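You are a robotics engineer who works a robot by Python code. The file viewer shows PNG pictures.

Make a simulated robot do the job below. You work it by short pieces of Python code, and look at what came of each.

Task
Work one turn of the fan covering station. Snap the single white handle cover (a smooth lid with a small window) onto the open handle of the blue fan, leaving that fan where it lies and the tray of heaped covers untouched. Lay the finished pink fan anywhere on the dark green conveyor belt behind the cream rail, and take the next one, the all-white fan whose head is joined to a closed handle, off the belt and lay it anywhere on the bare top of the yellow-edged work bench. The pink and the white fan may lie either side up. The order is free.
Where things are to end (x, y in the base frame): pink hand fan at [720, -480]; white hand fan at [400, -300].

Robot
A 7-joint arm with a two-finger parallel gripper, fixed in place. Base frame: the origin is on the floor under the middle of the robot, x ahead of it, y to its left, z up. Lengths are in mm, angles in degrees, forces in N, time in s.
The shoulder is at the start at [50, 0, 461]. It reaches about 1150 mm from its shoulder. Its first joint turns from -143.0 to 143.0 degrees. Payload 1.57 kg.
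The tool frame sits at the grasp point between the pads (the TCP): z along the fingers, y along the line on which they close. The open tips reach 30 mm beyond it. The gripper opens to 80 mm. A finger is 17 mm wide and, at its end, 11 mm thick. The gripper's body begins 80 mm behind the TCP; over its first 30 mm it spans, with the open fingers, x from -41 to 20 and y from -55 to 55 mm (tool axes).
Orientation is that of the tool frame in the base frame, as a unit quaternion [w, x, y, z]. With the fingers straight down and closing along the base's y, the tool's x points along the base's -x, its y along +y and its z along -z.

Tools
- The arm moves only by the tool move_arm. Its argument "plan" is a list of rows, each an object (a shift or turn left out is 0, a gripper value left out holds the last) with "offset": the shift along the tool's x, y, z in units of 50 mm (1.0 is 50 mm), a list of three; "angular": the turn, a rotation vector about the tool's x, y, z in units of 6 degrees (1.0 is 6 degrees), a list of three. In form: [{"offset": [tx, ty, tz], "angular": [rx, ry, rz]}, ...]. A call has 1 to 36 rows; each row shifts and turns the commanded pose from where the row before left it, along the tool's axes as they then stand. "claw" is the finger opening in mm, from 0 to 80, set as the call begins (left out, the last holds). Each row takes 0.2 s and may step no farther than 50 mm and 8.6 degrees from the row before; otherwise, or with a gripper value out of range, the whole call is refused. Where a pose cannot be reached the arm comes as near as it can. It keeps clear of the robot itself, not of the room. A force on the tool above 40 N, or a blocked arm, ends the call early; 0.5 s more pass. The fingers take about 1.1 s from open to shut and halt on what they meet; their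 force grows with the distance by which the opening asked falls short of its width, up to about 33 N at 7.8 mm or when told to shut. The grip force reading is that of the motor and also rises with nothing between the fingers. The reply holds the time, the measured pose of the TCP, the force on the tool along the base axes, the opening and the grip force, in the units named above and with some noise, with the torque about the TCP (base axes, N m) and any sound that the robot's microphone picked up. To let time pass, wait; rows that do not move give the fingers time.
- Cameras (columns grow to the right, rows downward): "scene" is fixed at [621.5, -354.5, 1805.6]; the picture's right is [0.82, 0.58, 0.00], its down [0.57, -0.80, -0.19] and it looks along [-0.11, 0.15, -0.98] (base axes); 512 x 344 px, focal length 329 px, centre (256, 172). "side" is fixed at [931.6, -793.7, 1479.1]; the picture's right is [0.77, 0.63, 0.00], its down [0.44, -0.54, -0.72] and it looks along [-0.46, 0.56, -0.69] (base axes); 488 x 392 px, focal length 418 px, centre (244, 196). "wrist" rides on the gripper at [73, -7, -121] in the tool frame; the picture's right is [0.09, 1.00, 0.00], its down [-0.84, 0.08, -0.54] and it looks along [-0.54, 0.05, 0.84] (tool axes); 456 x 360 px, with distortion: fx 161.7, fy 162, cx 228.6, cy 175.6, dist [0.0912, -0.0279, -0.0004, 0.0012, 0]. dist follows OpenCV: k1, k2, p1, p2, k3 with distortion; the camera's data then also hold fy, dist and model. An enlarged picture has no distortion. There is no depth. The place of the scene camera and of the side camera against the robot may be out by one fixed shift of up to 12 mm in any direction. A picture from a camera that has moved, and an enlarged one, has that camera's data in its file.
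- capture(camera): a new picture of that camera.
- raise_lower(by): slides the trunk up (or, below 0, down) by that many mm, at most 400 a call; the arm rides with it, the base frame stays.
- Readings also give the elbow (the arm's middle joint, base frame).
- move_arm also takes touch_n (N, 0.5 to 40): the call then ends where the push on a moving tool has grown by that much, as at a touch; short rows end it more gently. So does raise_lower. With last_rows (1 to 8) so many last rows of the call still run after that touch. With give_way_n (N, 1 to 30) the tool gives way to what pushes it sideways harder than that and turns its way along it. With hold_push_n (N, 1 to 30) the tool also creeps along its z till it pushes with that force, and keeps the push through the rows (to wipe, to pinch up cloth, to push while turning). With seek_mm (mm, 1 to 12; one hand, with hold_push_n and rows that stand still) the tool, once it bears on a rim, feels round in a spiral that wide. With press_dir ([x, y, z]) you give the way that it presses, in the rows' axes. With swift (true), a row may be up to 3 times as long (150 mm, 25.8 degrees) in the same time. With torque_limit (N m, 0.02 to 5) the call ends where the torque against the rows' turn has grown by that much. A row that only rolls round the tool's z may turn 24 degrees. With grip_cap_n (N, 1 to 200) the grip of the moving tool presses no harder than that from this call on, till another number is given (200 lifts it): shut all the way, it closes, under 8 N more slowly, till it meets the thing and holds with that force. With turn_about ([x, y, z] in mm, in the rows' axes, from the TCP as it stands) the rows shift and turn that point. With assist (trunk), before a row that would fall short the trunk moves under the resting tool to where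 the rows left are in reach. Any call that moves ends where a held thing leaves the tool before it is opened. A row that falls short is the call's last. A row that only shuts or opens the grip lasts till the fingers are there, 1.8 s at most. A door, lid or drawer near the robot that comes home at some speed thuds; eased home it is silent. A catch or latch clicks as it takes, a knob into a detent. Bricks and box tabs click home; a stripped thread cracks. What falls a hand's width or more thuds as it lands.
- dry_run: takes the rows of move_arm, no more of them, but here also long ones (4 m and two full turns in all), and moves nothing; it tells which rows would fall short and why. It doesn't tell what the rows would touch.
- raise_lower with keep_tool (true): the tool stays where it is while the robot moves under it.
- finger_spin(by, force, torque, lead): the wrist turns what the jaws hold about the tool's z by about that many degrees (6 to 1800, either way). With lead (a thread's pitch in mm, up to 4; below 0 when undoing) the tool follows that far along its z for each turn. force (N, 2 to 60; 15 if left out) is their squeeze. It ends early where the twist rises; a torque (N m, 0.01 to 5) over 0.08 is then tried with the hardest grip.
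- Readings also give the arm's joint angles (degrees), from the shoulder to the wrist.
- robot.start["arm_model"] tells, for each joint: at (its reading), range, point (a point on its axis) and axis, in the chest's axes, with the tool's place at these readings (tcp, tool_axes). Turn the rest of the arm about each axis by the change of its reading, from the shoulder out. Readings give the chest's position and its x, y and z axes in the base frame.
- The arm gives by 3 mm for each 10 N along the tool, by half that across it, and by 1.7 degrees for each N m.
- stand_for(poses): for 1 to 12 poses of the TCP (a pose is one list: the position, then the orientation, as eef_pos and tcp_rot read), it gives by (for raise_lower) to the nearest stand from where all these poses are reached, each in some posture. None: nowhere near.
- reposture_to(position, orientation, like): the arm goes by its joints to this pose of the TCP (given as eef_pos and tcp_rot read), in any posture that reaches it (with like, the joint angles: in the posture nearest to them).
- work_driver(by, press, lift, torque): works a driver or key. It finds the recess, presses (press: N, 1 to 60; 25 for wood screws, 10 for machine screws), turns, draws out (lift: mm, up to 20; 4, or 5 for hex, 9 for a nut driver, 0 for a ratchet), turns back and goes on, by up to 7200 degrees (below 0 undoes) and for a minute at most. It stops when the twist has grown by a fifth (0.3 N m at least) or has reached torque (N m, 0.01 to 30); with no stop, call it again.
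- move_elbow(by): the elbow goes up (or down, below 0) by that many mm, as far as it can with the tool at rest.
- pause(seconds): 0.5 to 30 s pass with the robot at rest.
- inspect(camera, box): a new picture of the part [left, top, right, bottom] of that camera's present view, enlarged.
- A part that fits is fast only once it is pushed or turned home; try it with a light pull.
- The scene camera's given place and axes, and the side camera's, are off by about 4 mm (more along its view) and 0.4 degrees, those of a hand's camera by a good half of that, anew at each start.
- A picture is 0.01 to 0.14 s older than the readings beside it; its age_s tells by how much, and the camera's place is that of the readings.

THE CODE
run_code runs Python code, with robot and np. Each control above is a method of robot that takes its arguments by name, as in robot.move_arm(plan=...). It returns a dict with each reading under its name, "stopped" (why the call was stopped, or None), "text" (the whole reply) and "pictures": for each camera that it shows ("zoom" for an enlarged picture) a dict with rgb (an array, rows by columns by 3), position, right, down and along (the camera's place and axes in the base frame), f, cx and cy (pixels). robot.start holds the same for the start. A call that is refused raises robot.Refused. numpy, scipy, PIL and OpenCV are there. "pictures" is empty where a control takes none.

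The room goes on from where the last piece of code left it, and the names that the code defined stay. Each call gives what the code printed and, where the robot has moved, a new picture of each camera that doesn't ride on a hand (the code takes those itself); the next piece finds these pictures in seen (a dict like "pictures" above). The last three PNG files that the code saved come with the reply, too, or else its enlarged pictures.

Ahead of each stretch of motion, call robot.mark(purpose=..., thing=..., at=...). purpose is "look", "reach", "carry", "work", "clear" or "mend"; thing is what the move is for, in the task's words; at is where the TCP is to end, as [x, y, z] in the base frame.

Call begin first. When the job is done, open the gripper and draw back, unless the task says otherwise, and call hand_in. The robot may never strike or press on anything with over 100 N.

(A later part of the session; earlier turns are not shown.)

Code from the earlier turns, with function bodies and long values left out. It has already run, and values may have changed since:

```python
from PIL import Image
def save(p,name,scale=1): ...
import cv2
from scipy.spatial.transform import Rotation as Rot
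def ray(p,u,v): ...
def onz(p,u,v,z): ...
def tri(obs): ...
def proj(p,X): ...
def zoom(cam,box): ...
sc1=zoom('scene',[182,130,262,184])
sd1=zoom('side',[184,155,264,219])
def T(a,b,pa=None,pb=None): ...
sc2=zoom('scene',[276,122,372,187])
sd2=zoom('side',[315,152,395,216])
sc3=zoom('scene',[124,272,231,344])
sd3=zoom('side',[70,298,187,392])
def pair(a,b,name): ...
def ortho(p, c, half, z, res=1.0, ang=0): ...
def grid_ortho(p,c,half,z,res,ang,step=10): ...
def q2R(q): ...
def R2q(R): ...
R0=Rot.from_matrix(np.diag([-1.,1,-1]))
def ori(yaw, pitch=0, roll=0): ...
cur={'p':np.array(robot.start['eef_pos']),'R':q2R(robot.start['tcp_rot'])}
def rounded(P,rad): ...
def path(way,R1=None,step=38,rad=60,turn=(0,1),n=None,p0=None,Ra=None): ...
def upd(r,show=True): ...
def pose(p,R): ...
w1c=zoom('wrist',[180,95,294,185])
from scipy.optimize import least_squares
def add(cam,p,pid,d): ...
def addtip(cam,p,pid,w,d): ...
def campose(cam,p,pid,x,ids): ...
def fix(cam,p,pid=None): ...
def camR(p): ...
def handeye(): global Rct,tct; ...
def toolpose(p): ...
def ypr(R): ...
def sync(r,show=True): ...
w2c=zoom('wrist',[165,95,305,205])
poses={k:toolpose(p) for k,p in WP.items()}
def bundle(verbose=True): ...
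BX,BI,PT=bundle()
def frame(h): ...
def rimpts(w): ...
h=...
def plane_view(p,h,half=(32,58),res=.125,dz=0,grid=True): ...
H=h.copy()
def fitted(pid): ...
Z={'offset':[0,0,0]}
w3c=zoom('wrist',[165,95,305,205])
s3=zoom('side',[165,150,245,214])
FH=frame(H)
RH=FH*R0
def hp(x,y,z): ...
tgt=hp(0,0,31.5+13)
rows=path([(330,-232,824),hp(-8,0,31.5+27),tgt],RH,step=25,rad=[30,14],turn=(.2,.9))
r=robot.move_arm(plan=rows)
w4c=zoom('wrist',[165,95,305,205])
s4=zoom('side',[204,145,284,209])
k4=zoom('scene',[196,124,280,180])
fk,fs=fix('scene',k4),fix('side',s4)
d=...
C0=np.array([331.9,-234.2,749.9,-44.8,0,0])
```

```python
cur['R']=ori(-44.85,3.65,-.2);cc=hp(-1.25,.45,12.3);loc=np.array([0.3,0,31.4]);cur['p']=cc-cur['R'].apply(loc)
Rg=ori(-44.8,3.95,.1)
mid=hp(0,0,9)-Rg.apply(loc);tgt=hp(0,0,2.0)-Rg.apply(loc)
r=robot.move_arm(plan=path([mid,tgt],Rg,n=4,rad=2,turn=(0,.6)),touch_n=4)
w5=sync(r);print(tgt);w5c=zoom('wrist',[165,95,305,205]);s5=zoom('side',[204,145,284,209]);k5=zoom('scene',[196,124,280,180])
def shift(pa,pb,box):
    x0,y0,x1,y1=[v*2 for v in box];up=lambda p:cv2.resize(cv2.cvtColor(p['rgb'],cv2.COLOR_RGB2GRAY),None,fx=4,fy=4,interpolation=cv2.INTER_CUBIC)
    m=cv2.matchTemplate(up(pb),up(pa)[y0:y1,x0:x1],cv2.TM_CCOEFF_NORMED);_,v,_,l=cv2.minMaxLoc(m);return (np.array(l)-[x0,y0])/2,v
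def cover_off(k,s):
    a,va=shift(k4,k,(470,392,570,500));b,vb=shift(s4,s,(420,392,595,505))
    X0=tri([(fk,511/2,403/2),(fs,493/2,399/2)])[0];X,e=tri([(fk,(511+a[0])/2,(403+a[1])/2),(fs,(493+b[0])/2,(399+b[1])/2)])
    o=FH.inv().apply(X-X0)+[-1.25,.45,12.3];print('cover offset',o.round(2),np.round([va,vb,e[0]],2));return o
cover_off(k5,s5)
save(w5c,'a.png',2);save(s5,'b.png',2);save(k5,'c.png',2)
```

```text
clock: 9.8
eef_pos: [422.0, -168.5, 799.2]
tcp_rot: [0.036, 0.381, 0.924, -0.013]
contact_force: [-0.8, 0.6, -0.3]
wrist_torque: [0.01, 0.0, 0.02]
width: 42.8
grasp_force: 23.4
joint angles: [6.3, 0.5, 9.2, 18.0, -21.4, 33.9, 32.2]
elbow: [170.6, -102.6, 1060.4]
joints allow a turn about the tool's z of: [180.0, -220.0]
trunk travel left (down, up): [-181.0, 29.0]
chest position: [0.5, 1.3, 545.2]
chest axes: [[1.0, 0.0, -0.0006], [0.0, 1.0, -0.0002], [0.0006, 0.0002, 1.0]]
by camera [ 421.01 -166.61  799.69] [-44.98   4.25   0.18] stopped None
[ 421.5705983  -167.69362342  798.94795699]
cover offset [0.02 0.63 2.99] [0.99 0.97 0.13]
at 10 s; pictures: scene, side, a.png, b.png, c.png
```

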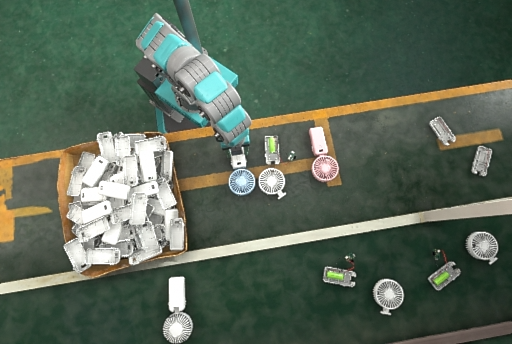

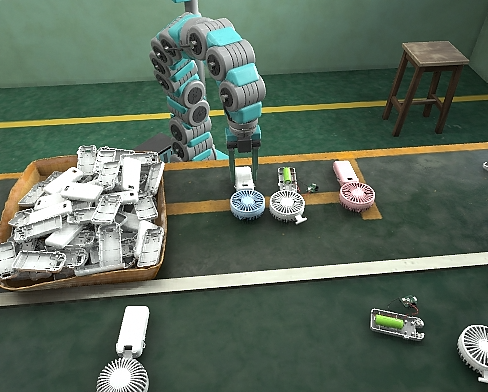

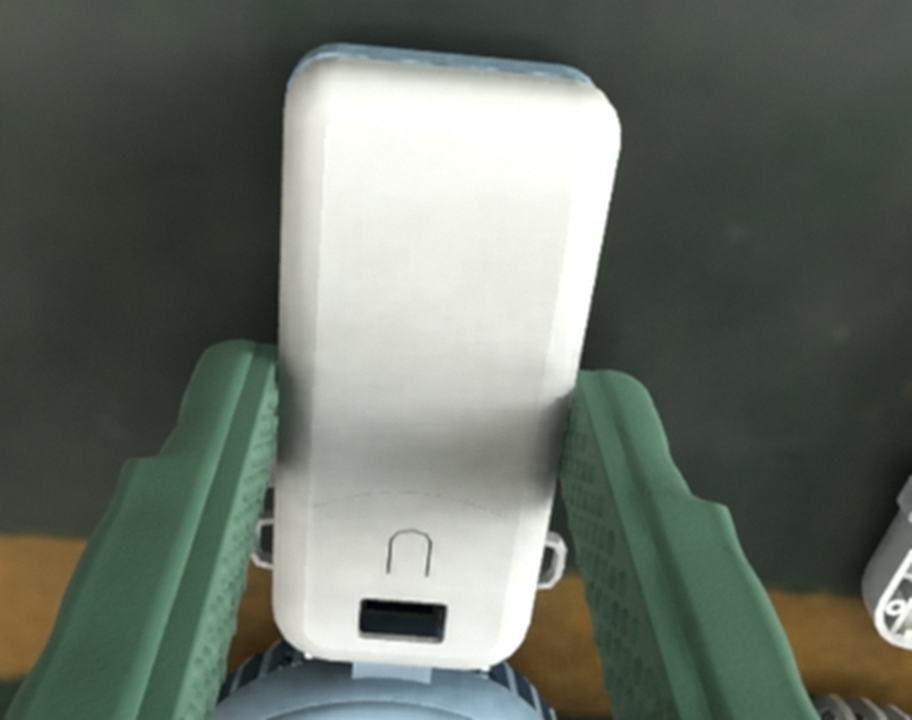

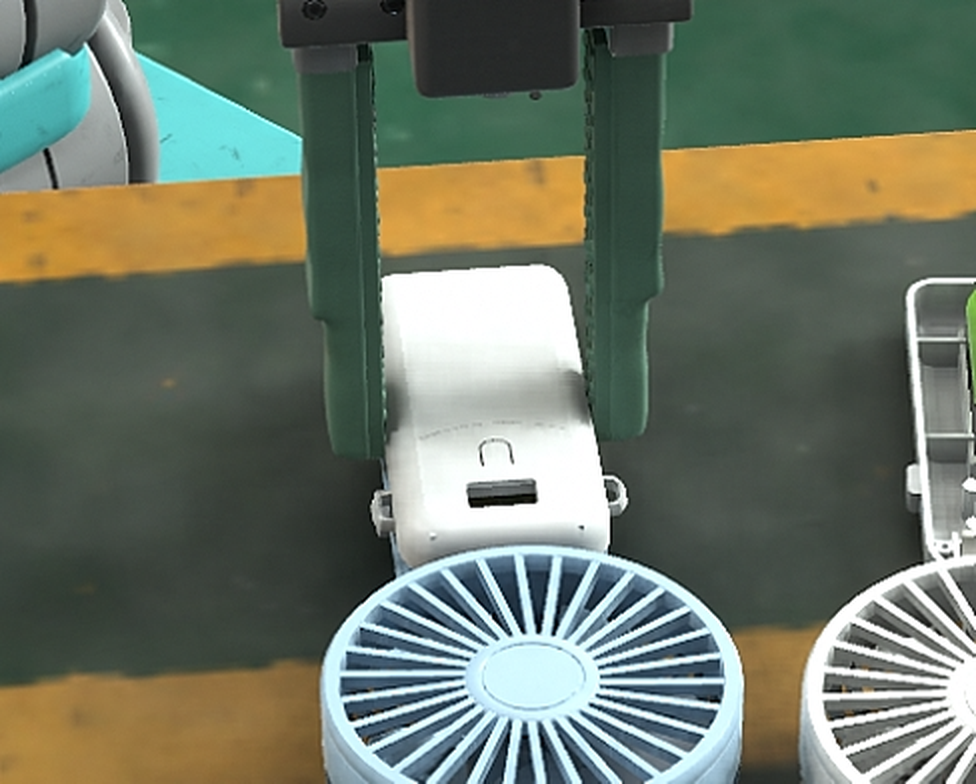

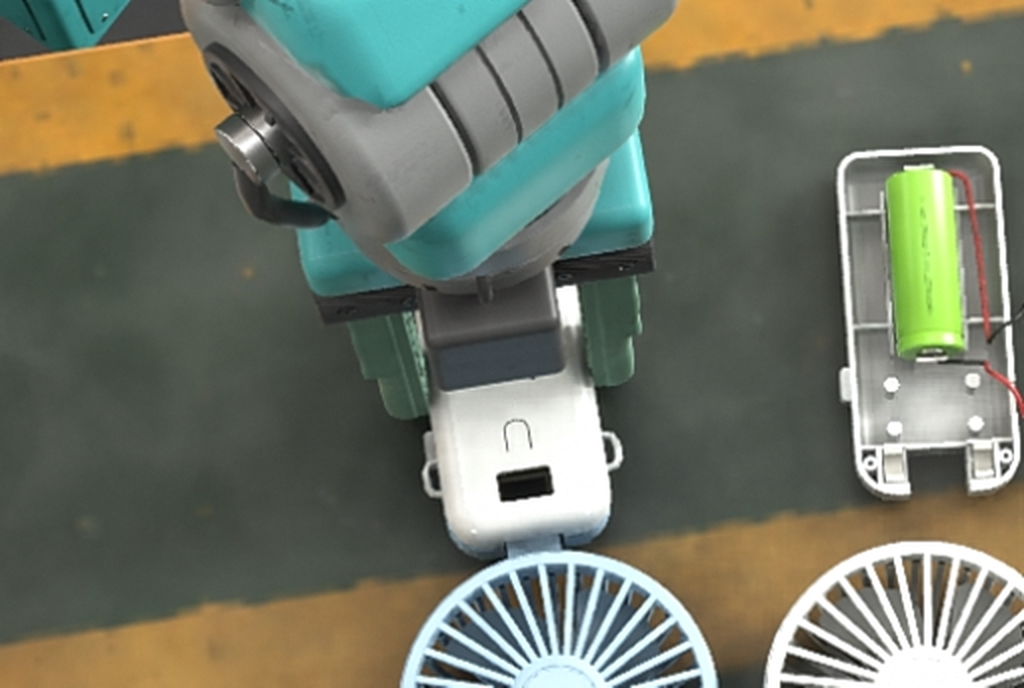

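```python
robot.mark(purpose='work',thing='white handle cover',at=hp(0,0,31).round(1).tolist())
def row(x=0,y=0,z=0): return {'offset':[x/50,y/50,z/50]}
r=robot.move_arm(plan=[row(0,-.75,1.2),row(0,0,1.5)]+[row(z=2)]*4+[Z,Z],touch_n=28)
w6=sync(r);w6c=zoom('wrist',[165,95,305,205]);s6=zoom('side',[204,145,284,209]);k6=zoom('scene',[196,124,280,180])
cover_off(k6,s6)
save(w6c,'a.png',2);save(s6,'b.png',2);save(k6,'c.png',2)
```

```text
clock: 11.5
eef_pos: [421.5, -167.6, 797.2]
tcp_rot: [0.039, 0.381, 0.924, -0.013]
contact_force: [0.6, 1.7, 22.4]
mean force: [1.47, 1.21, 21.17]
wrist_torque: [0.0, -0.03, -0.02]
width: 42.8
grasp_force: 23.3
joint angles: [6.6, 0.4, 9.3, 18.4, -21.5, 33.5, 32.4]
elbow: [169.3, -103.7, 1058.2]
joints allow a turn about the tool's z of: [180.0, -220.0]
trunk travel left (down, up): [-181.0, 29.0]
chest position: [-0.2, 1.7, 545.5]
chest axes: [[1.0, 0.0001, 0.0008], [-0.0001, 1.0, -0.001], [-0.0008, 0.001, 1.0]]
heard: snap
by camera [ 421.02 -168.47  797.51] [-44.89   4.6    0.33] stopped None
cover offset [-0.38  0.04 -0.19] [0.99 0.95 0.08]
at 12 s; pictures: scene, side, a.png, b.png, c.png
```

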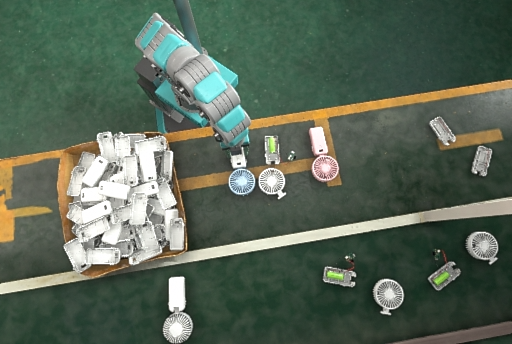

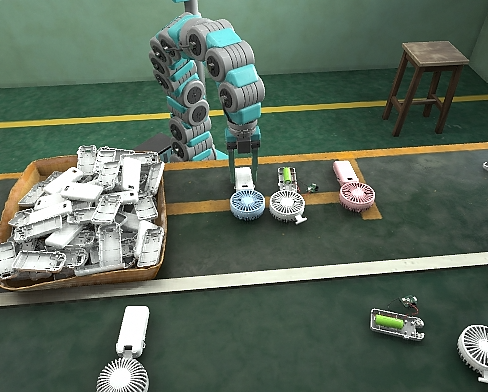

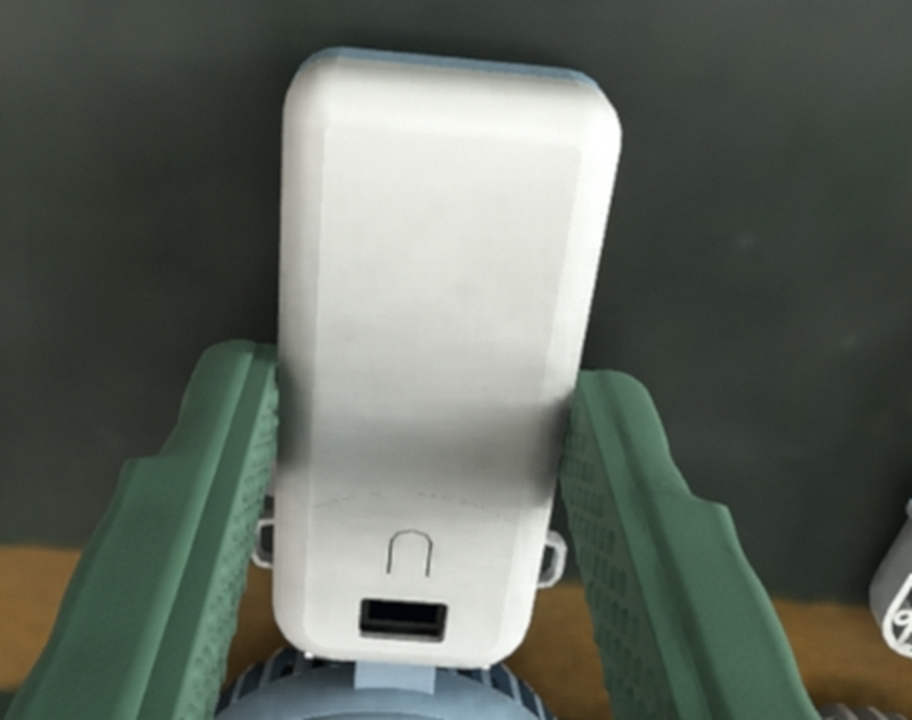

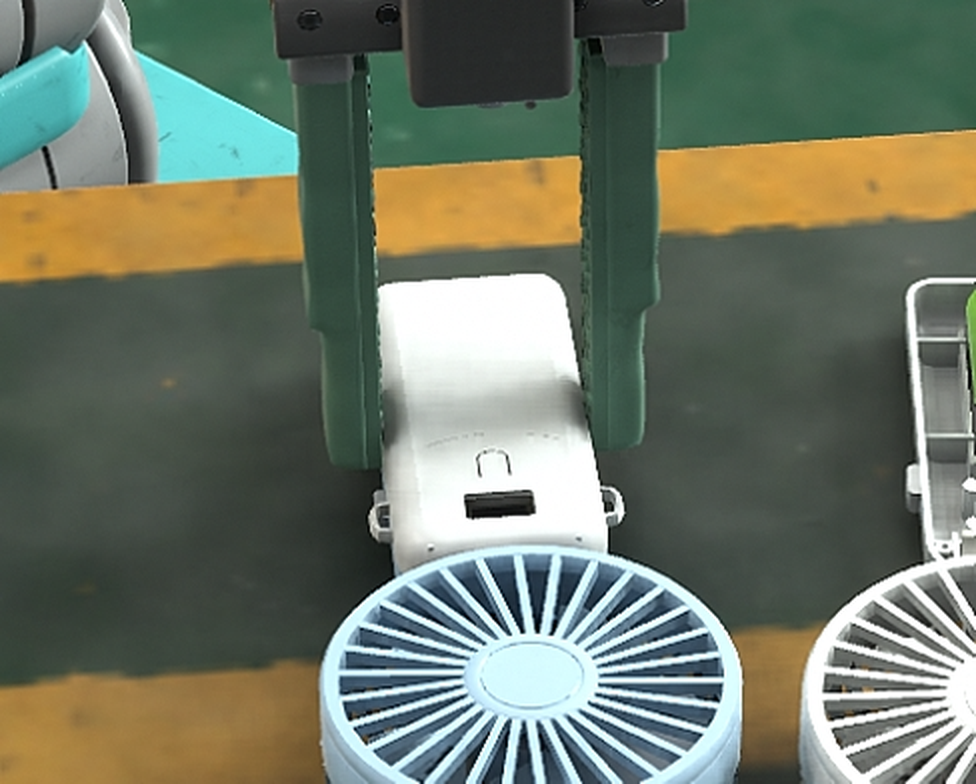

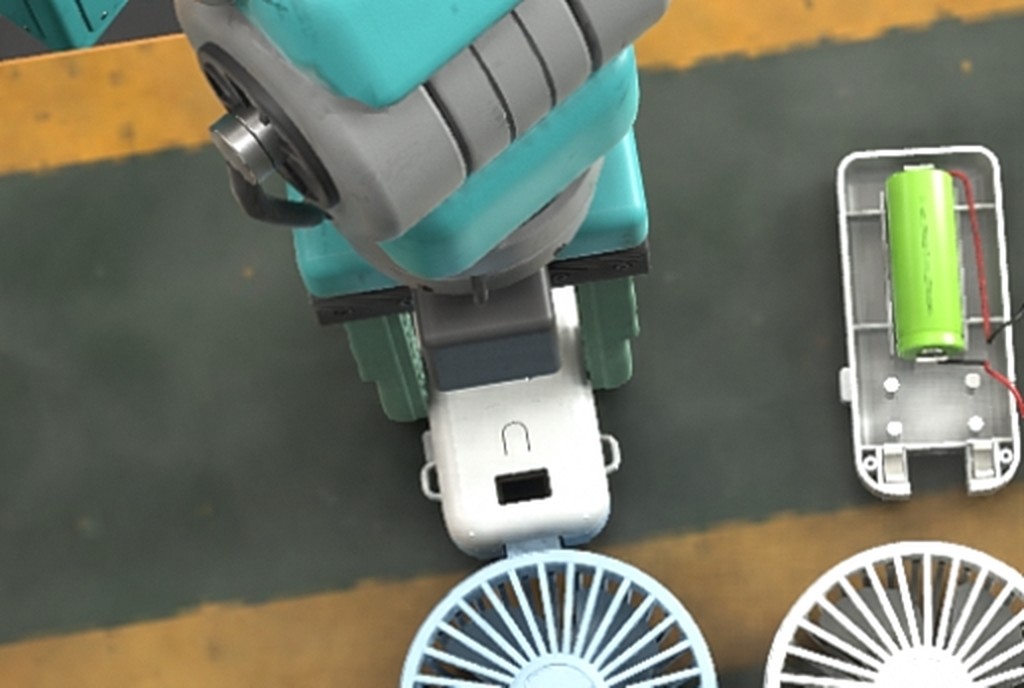

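```python
robot.mark(purpose='work',thing='white handle cover',at=hp(0,0,34).round(1).tolist())
r=robot.move_arm(plan=[row(z=-2.2)]*2)
print(r['contact_force'],r['eef_pos'])
if r['contact_force'][2]>4:
    r=robot.move_arm(plan=[row(z=-2.9)]*2)
w7=sync(r);w7c=zoom('wrist',[165,95,305,205]);s7=zoom('side',[204,145,284,209]);k7=zoom('scene',[196,124,280,180])
o7=cover_off(k7,s7)
print('head shift px',shift(s6,s7,(440,620,630,740)),shift(s6,s7,(460,552,600,590)))
save(w7c,'a.png',2);save(s7,'b.png',2)
```

```text
[1.9, 1.0, 8.5] [421.4, -167.7, 797.4]
clock: 12.9
eef_pos: [422.3, -169.0, 799.0]
tcp_rot: [0.034, 0.381, 0.924, -0.012]
contact_force: [0.4, -0.5, -1.7]
wrist_torque: [0.04, 0.0, 0.02]
width: 42.8
grasp_force: 23.2
joint angles: [6.5, 0.5, 9.3, 18.1, -21.3, 33.9, 32.1]
elbow: [171.6, -104.4, 1059.1]
joints allow a turn about the tool's z of: [180.0, -220.0]
trunk travel left (down, up): [-181.0, 29.0]
chest position: [0.5, 1.3, 545.1]
chest axes: [[1.0, -0.0001, -0.0006], [0.0001, 1.0, -0.0002], [0.0006, 0.0002, 1.0]]
by camera [ 422.03 -168.88  798.99] [-44.97   4.25   0.26] stopped None
cover offset [-0.06 -0.53  1.57] [0.99 0.94 0.12]
head shift px (array([-2.5, -2.5]), 0.9696311354637146) (array([-2.5, -4. ]), 0.988993227481842)
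at 13 s; pictures: scene, side, a.png, b.png
```

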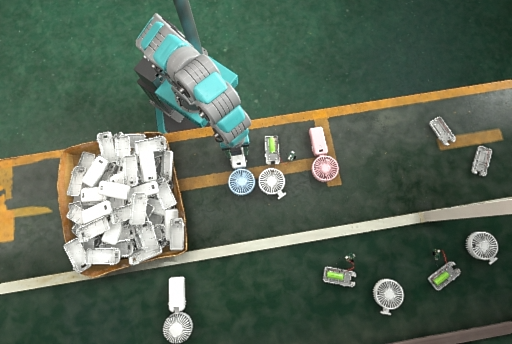

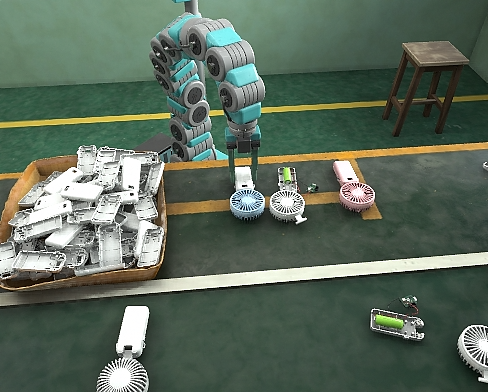

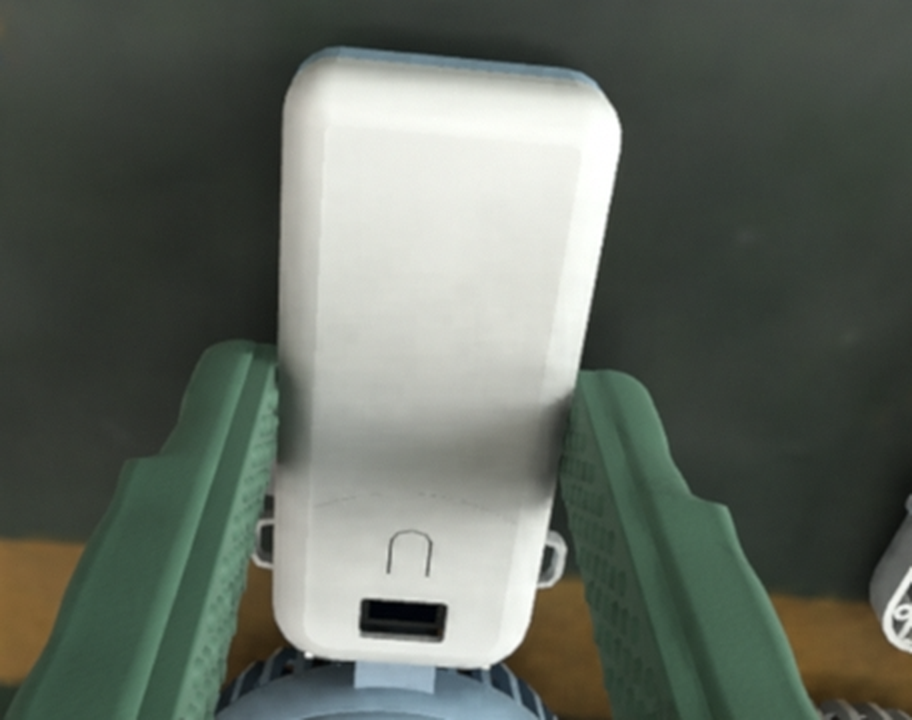

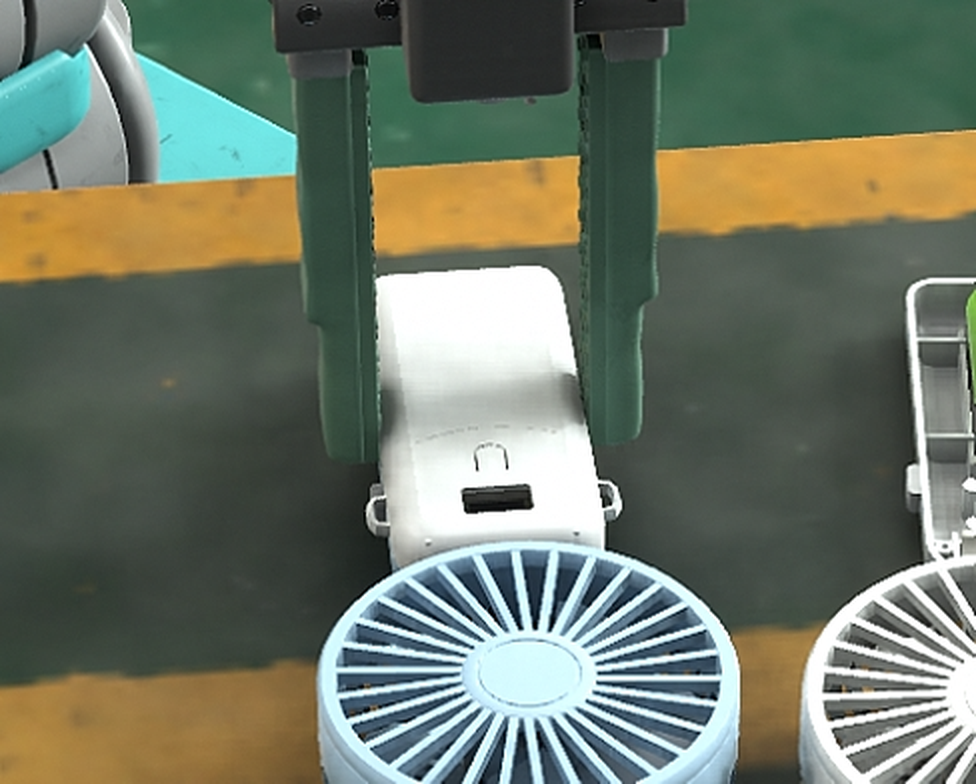

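```python
robot.mark(purpose='clear',thing='white handle cover',at=hp(0,0,31.4).round(1).tolist())
r=robot.move_arm(plan=[row(z=2.2)])
r=robot.move_arm(plan=[Z],claw=62)
w8=sync(r)
t1=zoom('scene',[130,215,250,296]);t2=zoom('side',[100,230,225,330])
save(t1,'a.png',2);save(t2,'b.png',2);save(w8,'c.png',2)
```

```text
clock: 14.2
eef_pos: [423.6, -168.6, 797.3]
tcp_rot: [0.034, 0.379, 0.925, -0.011]
contact_force: [0.6, -0.3, -0.5]
mean force: [-0.34, 0.25, 0.19]
wrist_torque: [0.01, 0.01, 0.0]
width: 62.0
grasp_force: 0.2
joint angles: [6.6, 0.5, 9.3, 18.2, -21.4, 33.8, 32.0]
elbow: [170.5, -102.6, 1058.6]
joints allow a turn about the tool's z of: [180.0, -220.0]
trunk travel left (down, up): [-181.0, 29.0]
chest position: [0.5, 1.3, 545.2]
chest axes: [[1.0, 0.0, -0.0006], [0.0, 1.0, -0.0002], [0.0006, 0.0002, 1.0]]
by camera [ 421.77 -168.75  796.82] [-44.73   4.2    0.25] stopped None
at 14 s; pictures: scene, side, a.png, b.png, c.png
```

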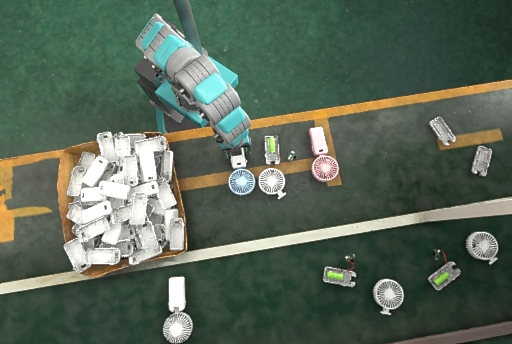

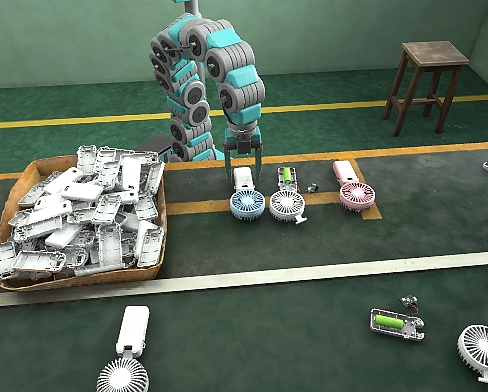

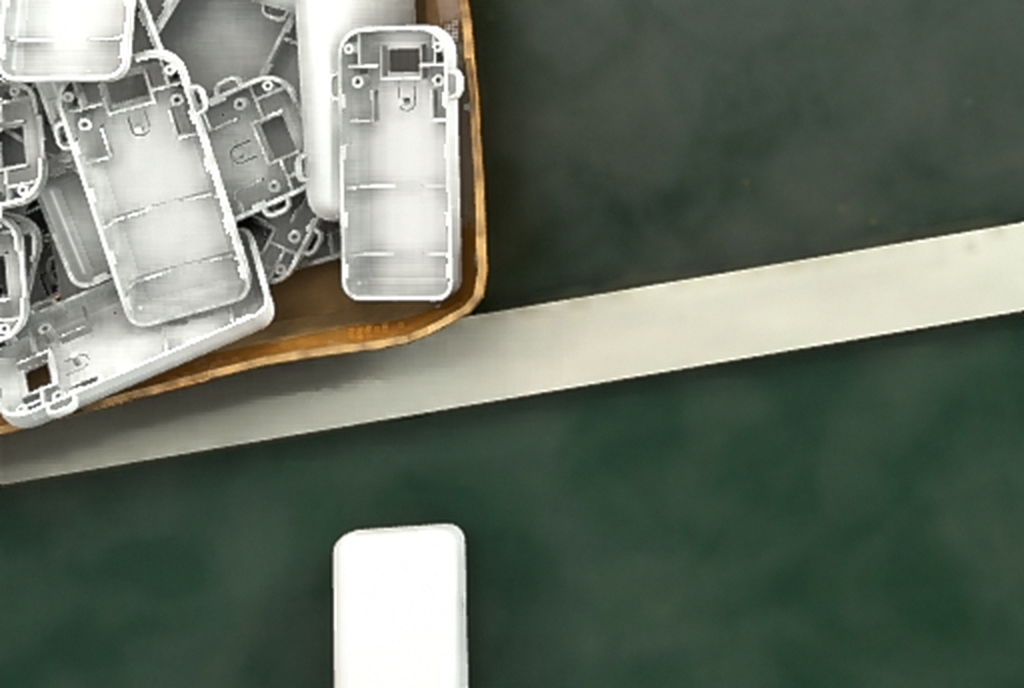

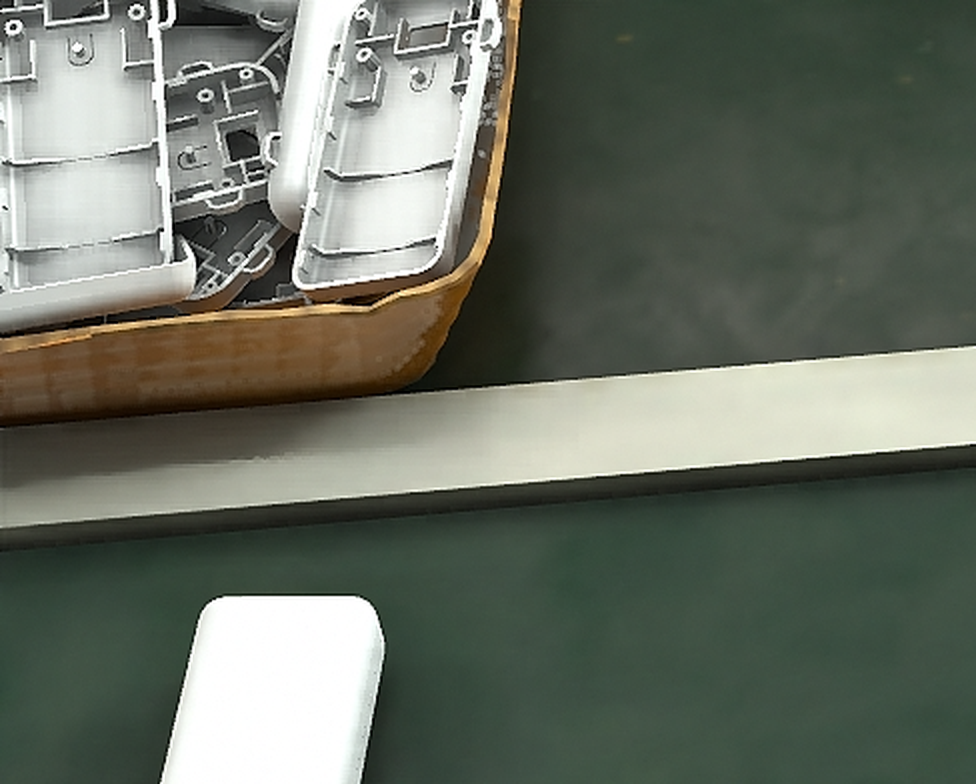

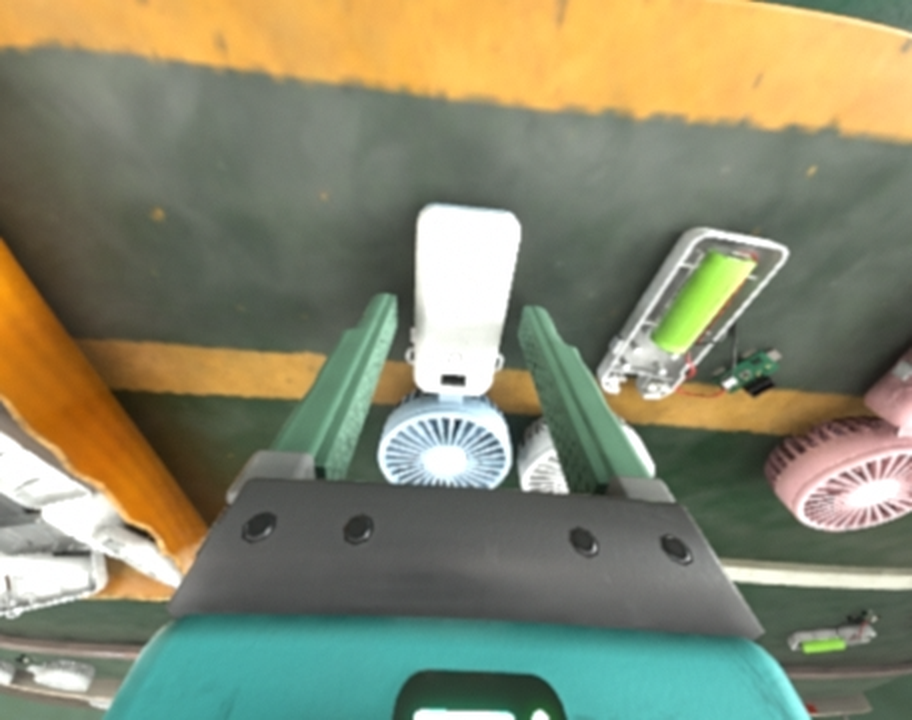

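```python
f1,f2=fix('scene',t1),fix('side',t2)
for k,(a,b) in {'tray corner':((478,298),(470,270)),'tray kink':((385,344),(370,311)),'cov boss':((357,81),(364,54)),'cov boss2':((438,79),(470,37)),'cov corner':((445,296),(437,270)),'cov corner l':((347,293),(300,287)),'boss3':((85,124),(14,27)),'boss4':((177,99),(137,12)),'cov2 corner':((246,292),(172,258))}.items(): print(k,*T(a,b,f1,f2))
def lineplane(p,a,b):
    o,d1=ray(p,a[0]/2,a[1]/2);_,d2=ray(p,b[0]/2,b[1]/2);n=np.cross(d1,d2);return o,n
for nm,(a,b,c) in {'rail belt edge':((0,484),(1020,312),(500,486)),'rail bench edge':((480,314),(1020,224),(600,377))}.items():
    o,n=lineplane(f1,a,b);o2,d=ray(f2,c[0]/2,c[1]/2);print(nm,(o2+d*((o-o2)@n)/(d@n)).round(1))
o,d=ray(f2,500/2,509/2);print([onz(f2,250,254.5,z).round(1) for z in(745,748,750)])
HP=np.array([614.2,22.8,766.0,-44.9,3.8,0])
HW=np.array([532.6,-626.2,764,-50.6,3,0])
Image.fromarray(np.hstack([plane_view(fix('scene',sc2),HP,(30,60)),plane_view(fix('side',sd2),HP,(30,60)),plane_view(fix('scene',sc3),HW,(30,60)),plane_view(fix('side',sd3),HW,(30,60))])).save('a.png')
```

```text
tray corner [ 479.8 -504.1  801.5] [0.26 0.26]
tray kink [ 466.5 -532.3  802.6] [4.2 4.2]
cov boss [ 396.8 -470.2  795.8] [0.21 0.21]
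cov boss2 [ 421.9 -451.6  804.8] [0.23 0.23]
cov corner [ 470.7 -509.7  799.7] [1.17 1.17]
cov corner l [ 439.4 -531.5  788.3] [0.68 0.68]
boss3 [ 333.8 -535.   818.8] [0.16 0.16]
boss4 [ 354.1 -509.7  817.4] [0.14 0.14]
cov2 corner [ 412.1 -550.3  797.2] [1.08 1.08]
rail belt edge [ 508.5 -528.4  757.9]
rail bench edge [ 504.2 -488.1  758.5]
[array([ 506.2, -528.5,  745. ]), array([ 507.9, -529.6,  748. ]), array([ 509.1, -530.3,  750. ])]
at 14 s; pictures: a.png
```

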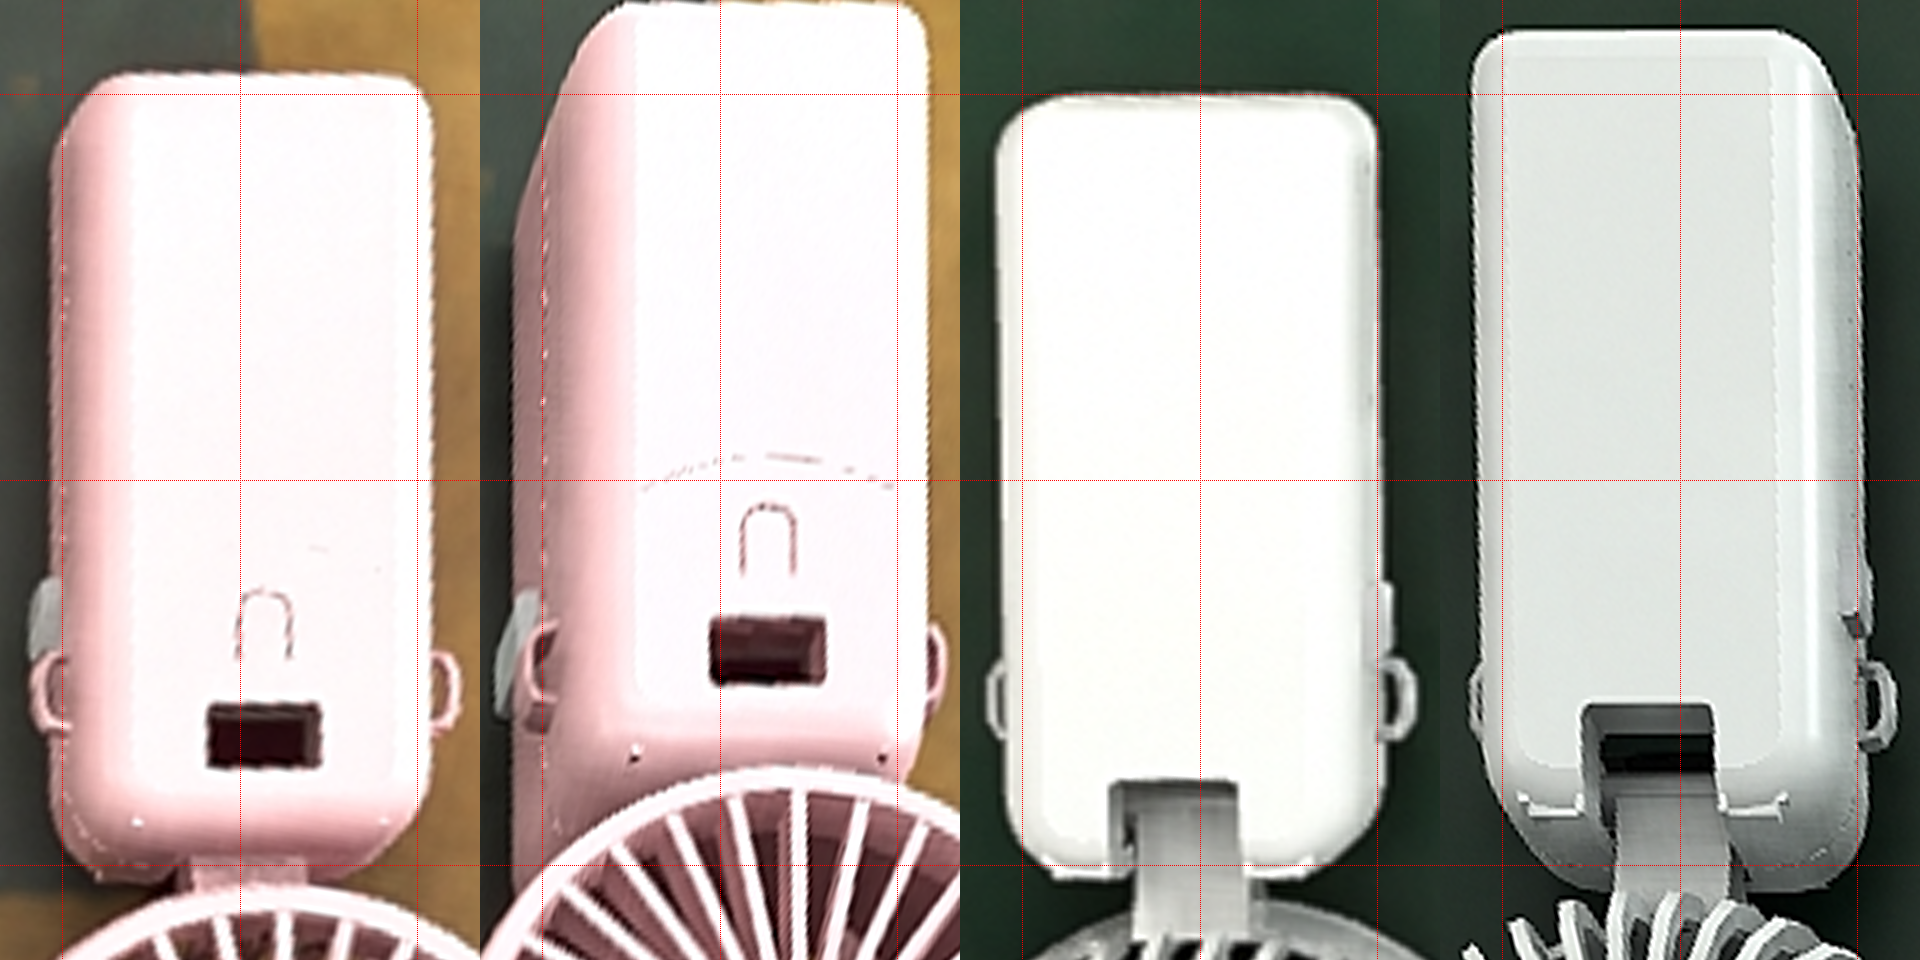

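```python
FL=Rot.from_euler('z',180,degrees=True)
def orf(yaw,pitch): return ori(yaw,pitch)*FL
def dirv(yaw): return np.array([np.cos(np.radians(yaw)),np.sin(np.radians(yaw)),0])
def rows_from(ps,Rs,p=None,R=None):
    p=cur['p'] if p is None else p;R=cur['R'] if R is None else R;rows=[]
    for q,Rn in zip(ps,Rs):
        q=np.array(q,float);rows.append({'offset':(R.inv().apply(q-p)/50).tolist(),'angular':(np.degrees((R.inv()*Rn).as_rotvec())/6).tolist()});p=q;R=Rn
    return rows
cur['p']=np.array([422.2,-168.7,797.0]);cur['R']=ori(-44.8,4.2,.25)
def grasp(c,yaw,pit,tipz,x=4):
    tip=np.array([c[0],c[1],tipz])+x*dirv(yaw);return tip-orf(yaw,pit).apply([0,0,30])
UP=np.array([0,0,1.])
for PIT in (36,40,44):
    gP=grasp(HP,-44.9,PIT,759);gPG=grasp(np.array([720,-480,0])-46*dirv(-45),-45,PIT,757)
    gW=grasp((533.5,-627.4),-49.5,PIT,757.5);gWG=grasp(np.array([398,-302,0])-46*dirv(-46),-46,PIT,759.5)
    ps=[cur['p']+40*UP,(470,-120,845),(530,-30,845),gP+45*UP,gP,gP+55*UP,(650,-200,845),gPG+40*UP,gPG,gPG+45*UP,gW+45*UP,gW,gW+60*UP,(520,-440,860),gWG+60*UP,gWG,gWG+70*UP]
    Rs=[cur['R'],ori(-45,12)*Rot.from_euler('z',-60,degrees=True),ori(-45,25)*Rot.from_euler('z',-120,degrees=True)]+[orf(-44.9,PIT)]*7+[orf(-49.5,PIT)]*4+[orf(-46,PIT)]*3
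    print(PIT,gP.round(),gPG.round(),gW.round(),gWG.round(),robot.dry_run(plan=rows_from(ps,Rs))['text'])
```

```text
36 [605.  32. 783.] [ 678. -438.  781.] [ 525. -617.  782.] [ 357. -259.  784.] would fall short: row 11, 13, 15, 16, 17 (row 11: joint 7 at its end (1 is at the shoulder); short by 45.0 mm and 1.0 degrees; another posture of the arm reaches the last pose; with assist the robot looks for a place from which the rows are in reach)
40 [603.  34. 782.] [ 677. -437.  780.] [ 524. -616.  780.] [ 355. -258.  782.] would fall short: row 13, 15, 16, 17 (row 13: joint 7 at its end (1 is at the shoulder); short by 12.0 mm and 0.0 degrees; another posture of the arm reaches the last pose; with assist the robot looks for a place from which the rows are in reach)
44 [602.  35. 781.] [ 676. -436.  779.] [ 523. -615.  779.] [ 354. -257.  781.] would fall short: row 15, 16, 17 (row 15: joint 1, 3, 4 at its end (1 is at the shoulder); short by 197.0 mm and 3.0 degrees; another posture of the arm reaches the last pose; with assist the robot looks for a place from which the rows are in reach)
at 14 s; pictures: scene, side
```

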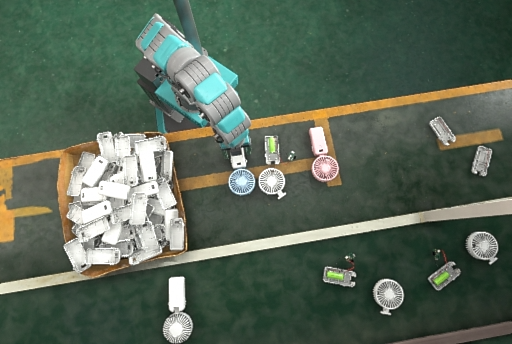

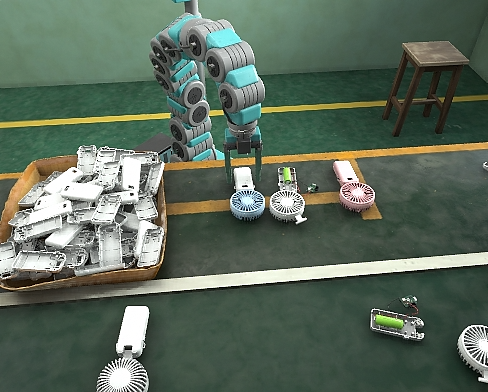

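```python
DATA=[([-31.9,5.7,3.33,16.42,-6.36,32.35,29.14],[483.5,218.8,737.3],[274.5,100.4,1026.3],ori(0,-.2,0),546.9),
([10.8,-1.4,14.0,16.7,-30.6,38.1,22.5],[327.6,-235.8,823.6],[108.4,-144.7,1059.0],ori(-44.8,-.2,.35),545.3),
([13.5,-1.9,15.0,19.5,-31.2,35.2,25.1],[332.4,-234,782.9],[102.9,-153.2,1045.5],ori(-44.8,.1,.1),545.2),
([13.6,-1.9,15.1,19.6,-31.3,35.1,25.1],[332.3,-234.5,781.7],[106.4,-152,1043.3],ori(-44.8,.2,.1),545.2),
([5.7,.7,9.0,17.3,-21.2,34.9,31.8],[420.6,-166,808.9],[175.4,-99.4,1061.2],ori(-44.85,3.6,-.2),545.2),
([6.3,.5,9.2,18.0,-21.4,33.9,32.2],[421.6,-167.5,799.5],[170.6,-102.6,1060.4],ori(-44.9,4.25,.2),545.2),
([6.6,.5,9.3,18.2,-21.4,33.8,32.0],[422.4,-168.7,797],[170.5,-102.6,1058.6],ori(-44.7,4.2,.25),545.2)]
def rx(a):c,s=np.cos(a),np.sin(a);return np.array([[1,0,0],[0,c,-s],[0,s,c]])
def ry(a):c,s=np.cos(a),np.sin(a);return np.array([[c,0,s],[0,1,0],[-s,0,c]])
def rz(a):c,s=np.cos(a),np.sin(a);return np.array([[c,-s,0],[s,c,0],[0,0,1]])
def fk(q,L,cz=545.2):
    q=np.radians(q);x0,z0,a2,b23,a3,b34,a4,b46,a6,tl=L
    p=np.array([50.,0.3,cz]);R=rz(-q[0]);p=p+R@[x0,0,z0];pts=[]
    for f,a,ds in((ry,q[1],(a2,a2,b23)),(rx,q[2],(a3,b34)),(ry,q[3],(a4,a4,a4,b46))):
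        for d in ds: pts.append(p);R=R@f(a);p=p+R[:,2]*d
    R=R@rz(q[4])
    for d in(a6,a6,tl): pts.append(p);R=R@ry(q[5]);p=p+R[:,2]*d
    R=R@rz(q[6]);return p,R,np.array(pts)
AM=robot.start['arm_model']
def rf(L):
    r=[]
    for q,p,e,R,cz in DATA:
        P,M,pts=fk(q,L,cz);r+=list(P-p)+list((pts[5:9].mean(0)-e)*.0)
    P,M,pts=fk(AM['at'],L,0);A=np.array(AM['point'])
    for m,i in((pts[0:3],1),(pts[3:5],2),(pts[5:9],3),(pts[9:12],5)): r+=list((m.mean(0)-A[i])*.05)
    return np.r_[r,(L-L0)*.02]
L0=np.array([0,70,65,60,55,60,65,120,65,160.])
s=least_squares(rf,L0);LL=s.x;print(LL.round(1))
for q,p,e,R,cz in DATA:
    P,M,pts=fk(q,LL,cz);print((P-p).round(1),np.degrees((R.inv()*Rot.from_matrix(M)).magnitude()).round(2),[(pts[i]-e).round(0) for i in(6,7,8)])
print(fk(AM['at'],LL,0)[2].round())
im=cv2.resize(robot.start['pictures']['side']['rgb'],None,fx=3,fy=3,interpolation=cv2.INTER_CUBIC)
for u in proj(fix('side',robot.start['pictures']['side']),fk(AM['at'],LL,546.9)[2]): cv2.circle(im,tuple(int(v*3) for v in u),5,(255,0,0),-1)
Image.fromarray(im[:560,400:1200]).save('a.png')
```

```text
[  5.6  50.2  34.1 110.4  72.3  68.2  74.9 127.2  69.9 231.3]
[-0.2 -0.6  1.4] 0.2 [array([-103.,  -48.,  -61.]), array([-50., -24., -13.]), array([11.,  7., 17.])]
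[ 0.2  0.5 -0.4] 0.25 [array([-72.,  63., -90.]), array([-41.,  27., -32.]), array([ 8., -5., 14.])]
[-0.4  0.1  1.1] 0.32 [array([-76.,  68., -81.]), array([-42.,  30., -26.]), array([12., -3., 14.])]
[-0.2  0.5  0.2] 0.17 [array([-80.,  67., -79.]), array([-46.,  28., -24.]), array([ 9., -5., 16.])]
[ 0.2 -0.2 -0.9] 0.16 [array([-90.,  41., -84.]), array([-48.,  18., -27.]), array([11., -2., 15.])]
[ 1.9 -0.9  0.3] 0.2 [array([-89.,  44., -83.]), array([-46.,  19., -27.]), array([14., -1., 13.])]
[-0.6 -0.3 -1.5] 0.31 [array([-89.,  43., -82.]), array([-46.,  18., -26.]), array([15., -3., 14.])]
[[ 55.   3.  50.]
 [ 58.   5.  84.]
 [ 63.   9. 118.]
 [ 91.  26. 223.]
 [111.  33. 292.]
 [132.  37. 357.]
 [172.  52. 419.]
 [224.  76. 467.]
 [285. 107. 496.]
 [396. 169. 512.]
 [451. 200. 482.]
 [483. 218. 423.]]
at 14 s; pictures: a.png
```

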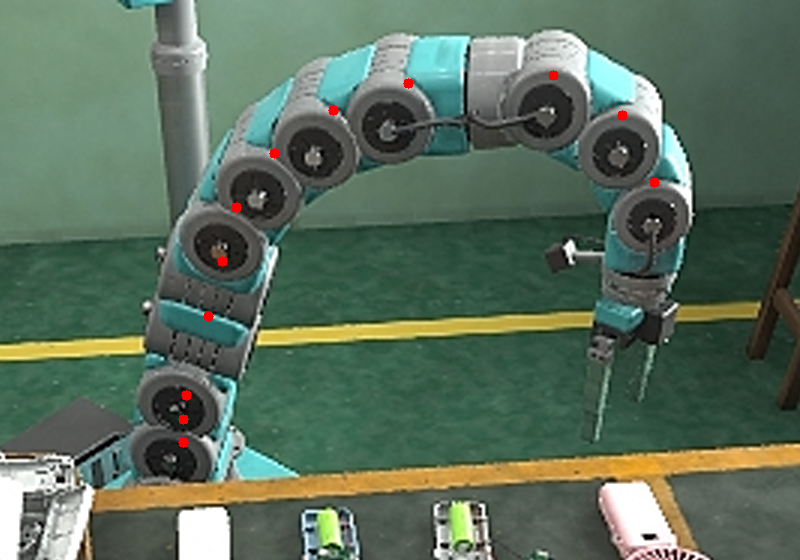

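```python
def rf(L):
    r=[]
    for q,p,e,R,cz in DATA:
        P,M,pts=fk(q,L,cz);r+=list(P-p)+list((pts[8]-e)*.5)
    P,M,pts=fk(AM['at'],L,0);A=np.array(AM['point'])@np.array(robot.start['chest axes'])+[.9,2.3,0]
    for m,i in((2,1),(4,2),(8,3),(11,5)): r+=list((pts[m]-A[i])*1.)
    return np.r_[r,(L-L0)*.02]
L0=np.array([0,0,70,70,70,70,70,140,70,215.])
s=least_squares(rf,L0);LL=s.x;print(LL.round(1),np.abs(s.fun).max().round(2))
RG=np.array(AM['range'])
def ik(p,R,q0,cz=545.2,wq=.003):
    Rm=R.as_matrix()
    def f(q):
        P,M,_=fk(q,LL,cz);return np.r_[P-p,np.degrees(Rot.from_matrix(Rm.T@M).as_rotvec())*4,(q-q0)*wq]
    s=least_squares(f,np.clip(q0,RG[:,0]+.01,RG[:,1]-.01),bounds=(RG[:,0],RG[:,1]),max_nfev=60);return s.x,np.linalg.norm(s.fun[:6])
rng=np.random.default_rng(0)
def sols(p,R,n=25,cz=545.2):
    out=[]
    for i in range(n):
        q0=rng.uniform(RG[:,0],RG[:,1])*[.6,1,.7,1,.7,1,1]+[30,0,0,0,0,0,0];q,e=ik(p,R,q0,cz)
        if e<1: out.append(q)
    return np.array(sorted(out,key=lambda q:q[2])).round(0)
for PIT in(40,):
    gW=grasp((533.5,-627.4),-49.5,PIT,757.5);gWG=grasp(np.array([398,-302,0])-46*dirv(-46),-46,PIT,759.5)
    print(sols(gW,orf(-49.5,PIT)));print(sols(gWG,orf(-46,PIT),50))
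```

```text
[ -0.   -2.7  73.5  73.1  70.9  73.3  71.6 135.5  72.4 215.7] 1.77
[[  98.   20.  -24.   -6.   19.   31. -168.]
 [  98.   19.  -24.   -5.   21.   30. -168.]
 [  95.   15.  -22.    1. -151.  -26.    6.]
 [  94.   15.  -22.    2. -151.  -25.    4.]
 [  80.   14.  -15.    6. -155.  -23.   -2.]
 [  76.   14.  -13.    7. -158.  -22.   -3.]
 [  30.   14.   13.    7.  163.  -23.   -5.]
 [  15.   14.   21.    3.  -24.   25.  170.]
 [  10.   16.   23.   -0.  -24.   27.  166.]
 [  10.   16.   23.   -0.  157.  -27.  -14.]
 [   9.   16.   23.   -1.  157.  -27.  -15.]]
[[  66.  -12.  -36.   29.  -93.  -28.  -44.]
 [  66.  -12.  -36.   29.  -93.  -28.  -44.]
 [  60.  -10.  -29.   30.   73.   24.  140.]
 [  59.  -10.  -28.   30. -108.  -23.  -40.]
 [  59.  -10.  -28.   30.   71.   23.  141.]
 [  59.  -10.  -28.   30. -109.  -23.  -39.]
 [  58.  -10.  -27.   30.   69.   23.  141.]
 [  57.  -10.  -26.   30.   67.   22.  142.]
 [  55.   -9.  -23.   30.   62.   20.  145.]
 [  55.   -9.  -23.   30.   61.   20.  145.]
 [  52.   -9.  -20.   30. -126.  -19.  -30.]
 [  51.   -9.  -19.   30.   52.   18.  150.]
 [  49.   -9.  -17.   30. -133.  -17.  -26.]
 [  49.   -8.  -17.   30.   45.   17.  155.]
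 [  48.   -8.  -16.   30.   43.   17.  156.]
 [  48.   -8.  -16.   30. -137.  -17.  -23.]
 [  48.   -8.  -15.   30. -140.  -16.  -22.]
 [  46.   -8.  -13.   30.   35.   16.  162.]
 [  45.   -8.  -12.   30. -148.  -15.  -16.]
 [  45.   -8.  -12.   30. -148.  -15.  -16.]
 [  43.   -8.   -9.   30. -158.  -15.   -9.]
 [  42.   -8.   -9.   30.   21.   14.  172.]
 [  42.   -8.   -9.   30.   21.   14.  172.]
 [  42.   -8.   -9.   30.   21.   14.  172.]
 [  42.   -8.   -8.   30. -160.  -14.   -7.]
 [  32.   -8.    3.   31.  -22.   15. -155.]
 [  29.   -8.    7.   31.  147.  -16.   33.]
 [  25.   -8.   11.   30.  134.  -18.   42.]
 [  24.   -8.   13.   30.  131.  -18.   44.]
 [  22.   -9.   15.   30.  -55.   19. -133.]
 [  22.   -9.   15.   30.  -56.   19. -132.]
 [  21.   -9.   16.   30.  122.  -20.   49.]
 [  20.   -9.   18.   30.  118.  -21.   51.]
 [  16.  -10.   23.   30.  109.  -24.   56.]
 [  11.  -10.   28.   30.  -80.   27. -121.]
 [   9.  -11.   30.   30.   95.  -29.   60.]
 [   7.  -11.   32.   30.   93.  -30.   60.]
 [   7.  -11.   32.   30.   92.  -30.   60.]
 [   4.  -12.   36.   30.   85.  -33.   61.]]
at 14 s; pictures: none, as the robot has not moved
```

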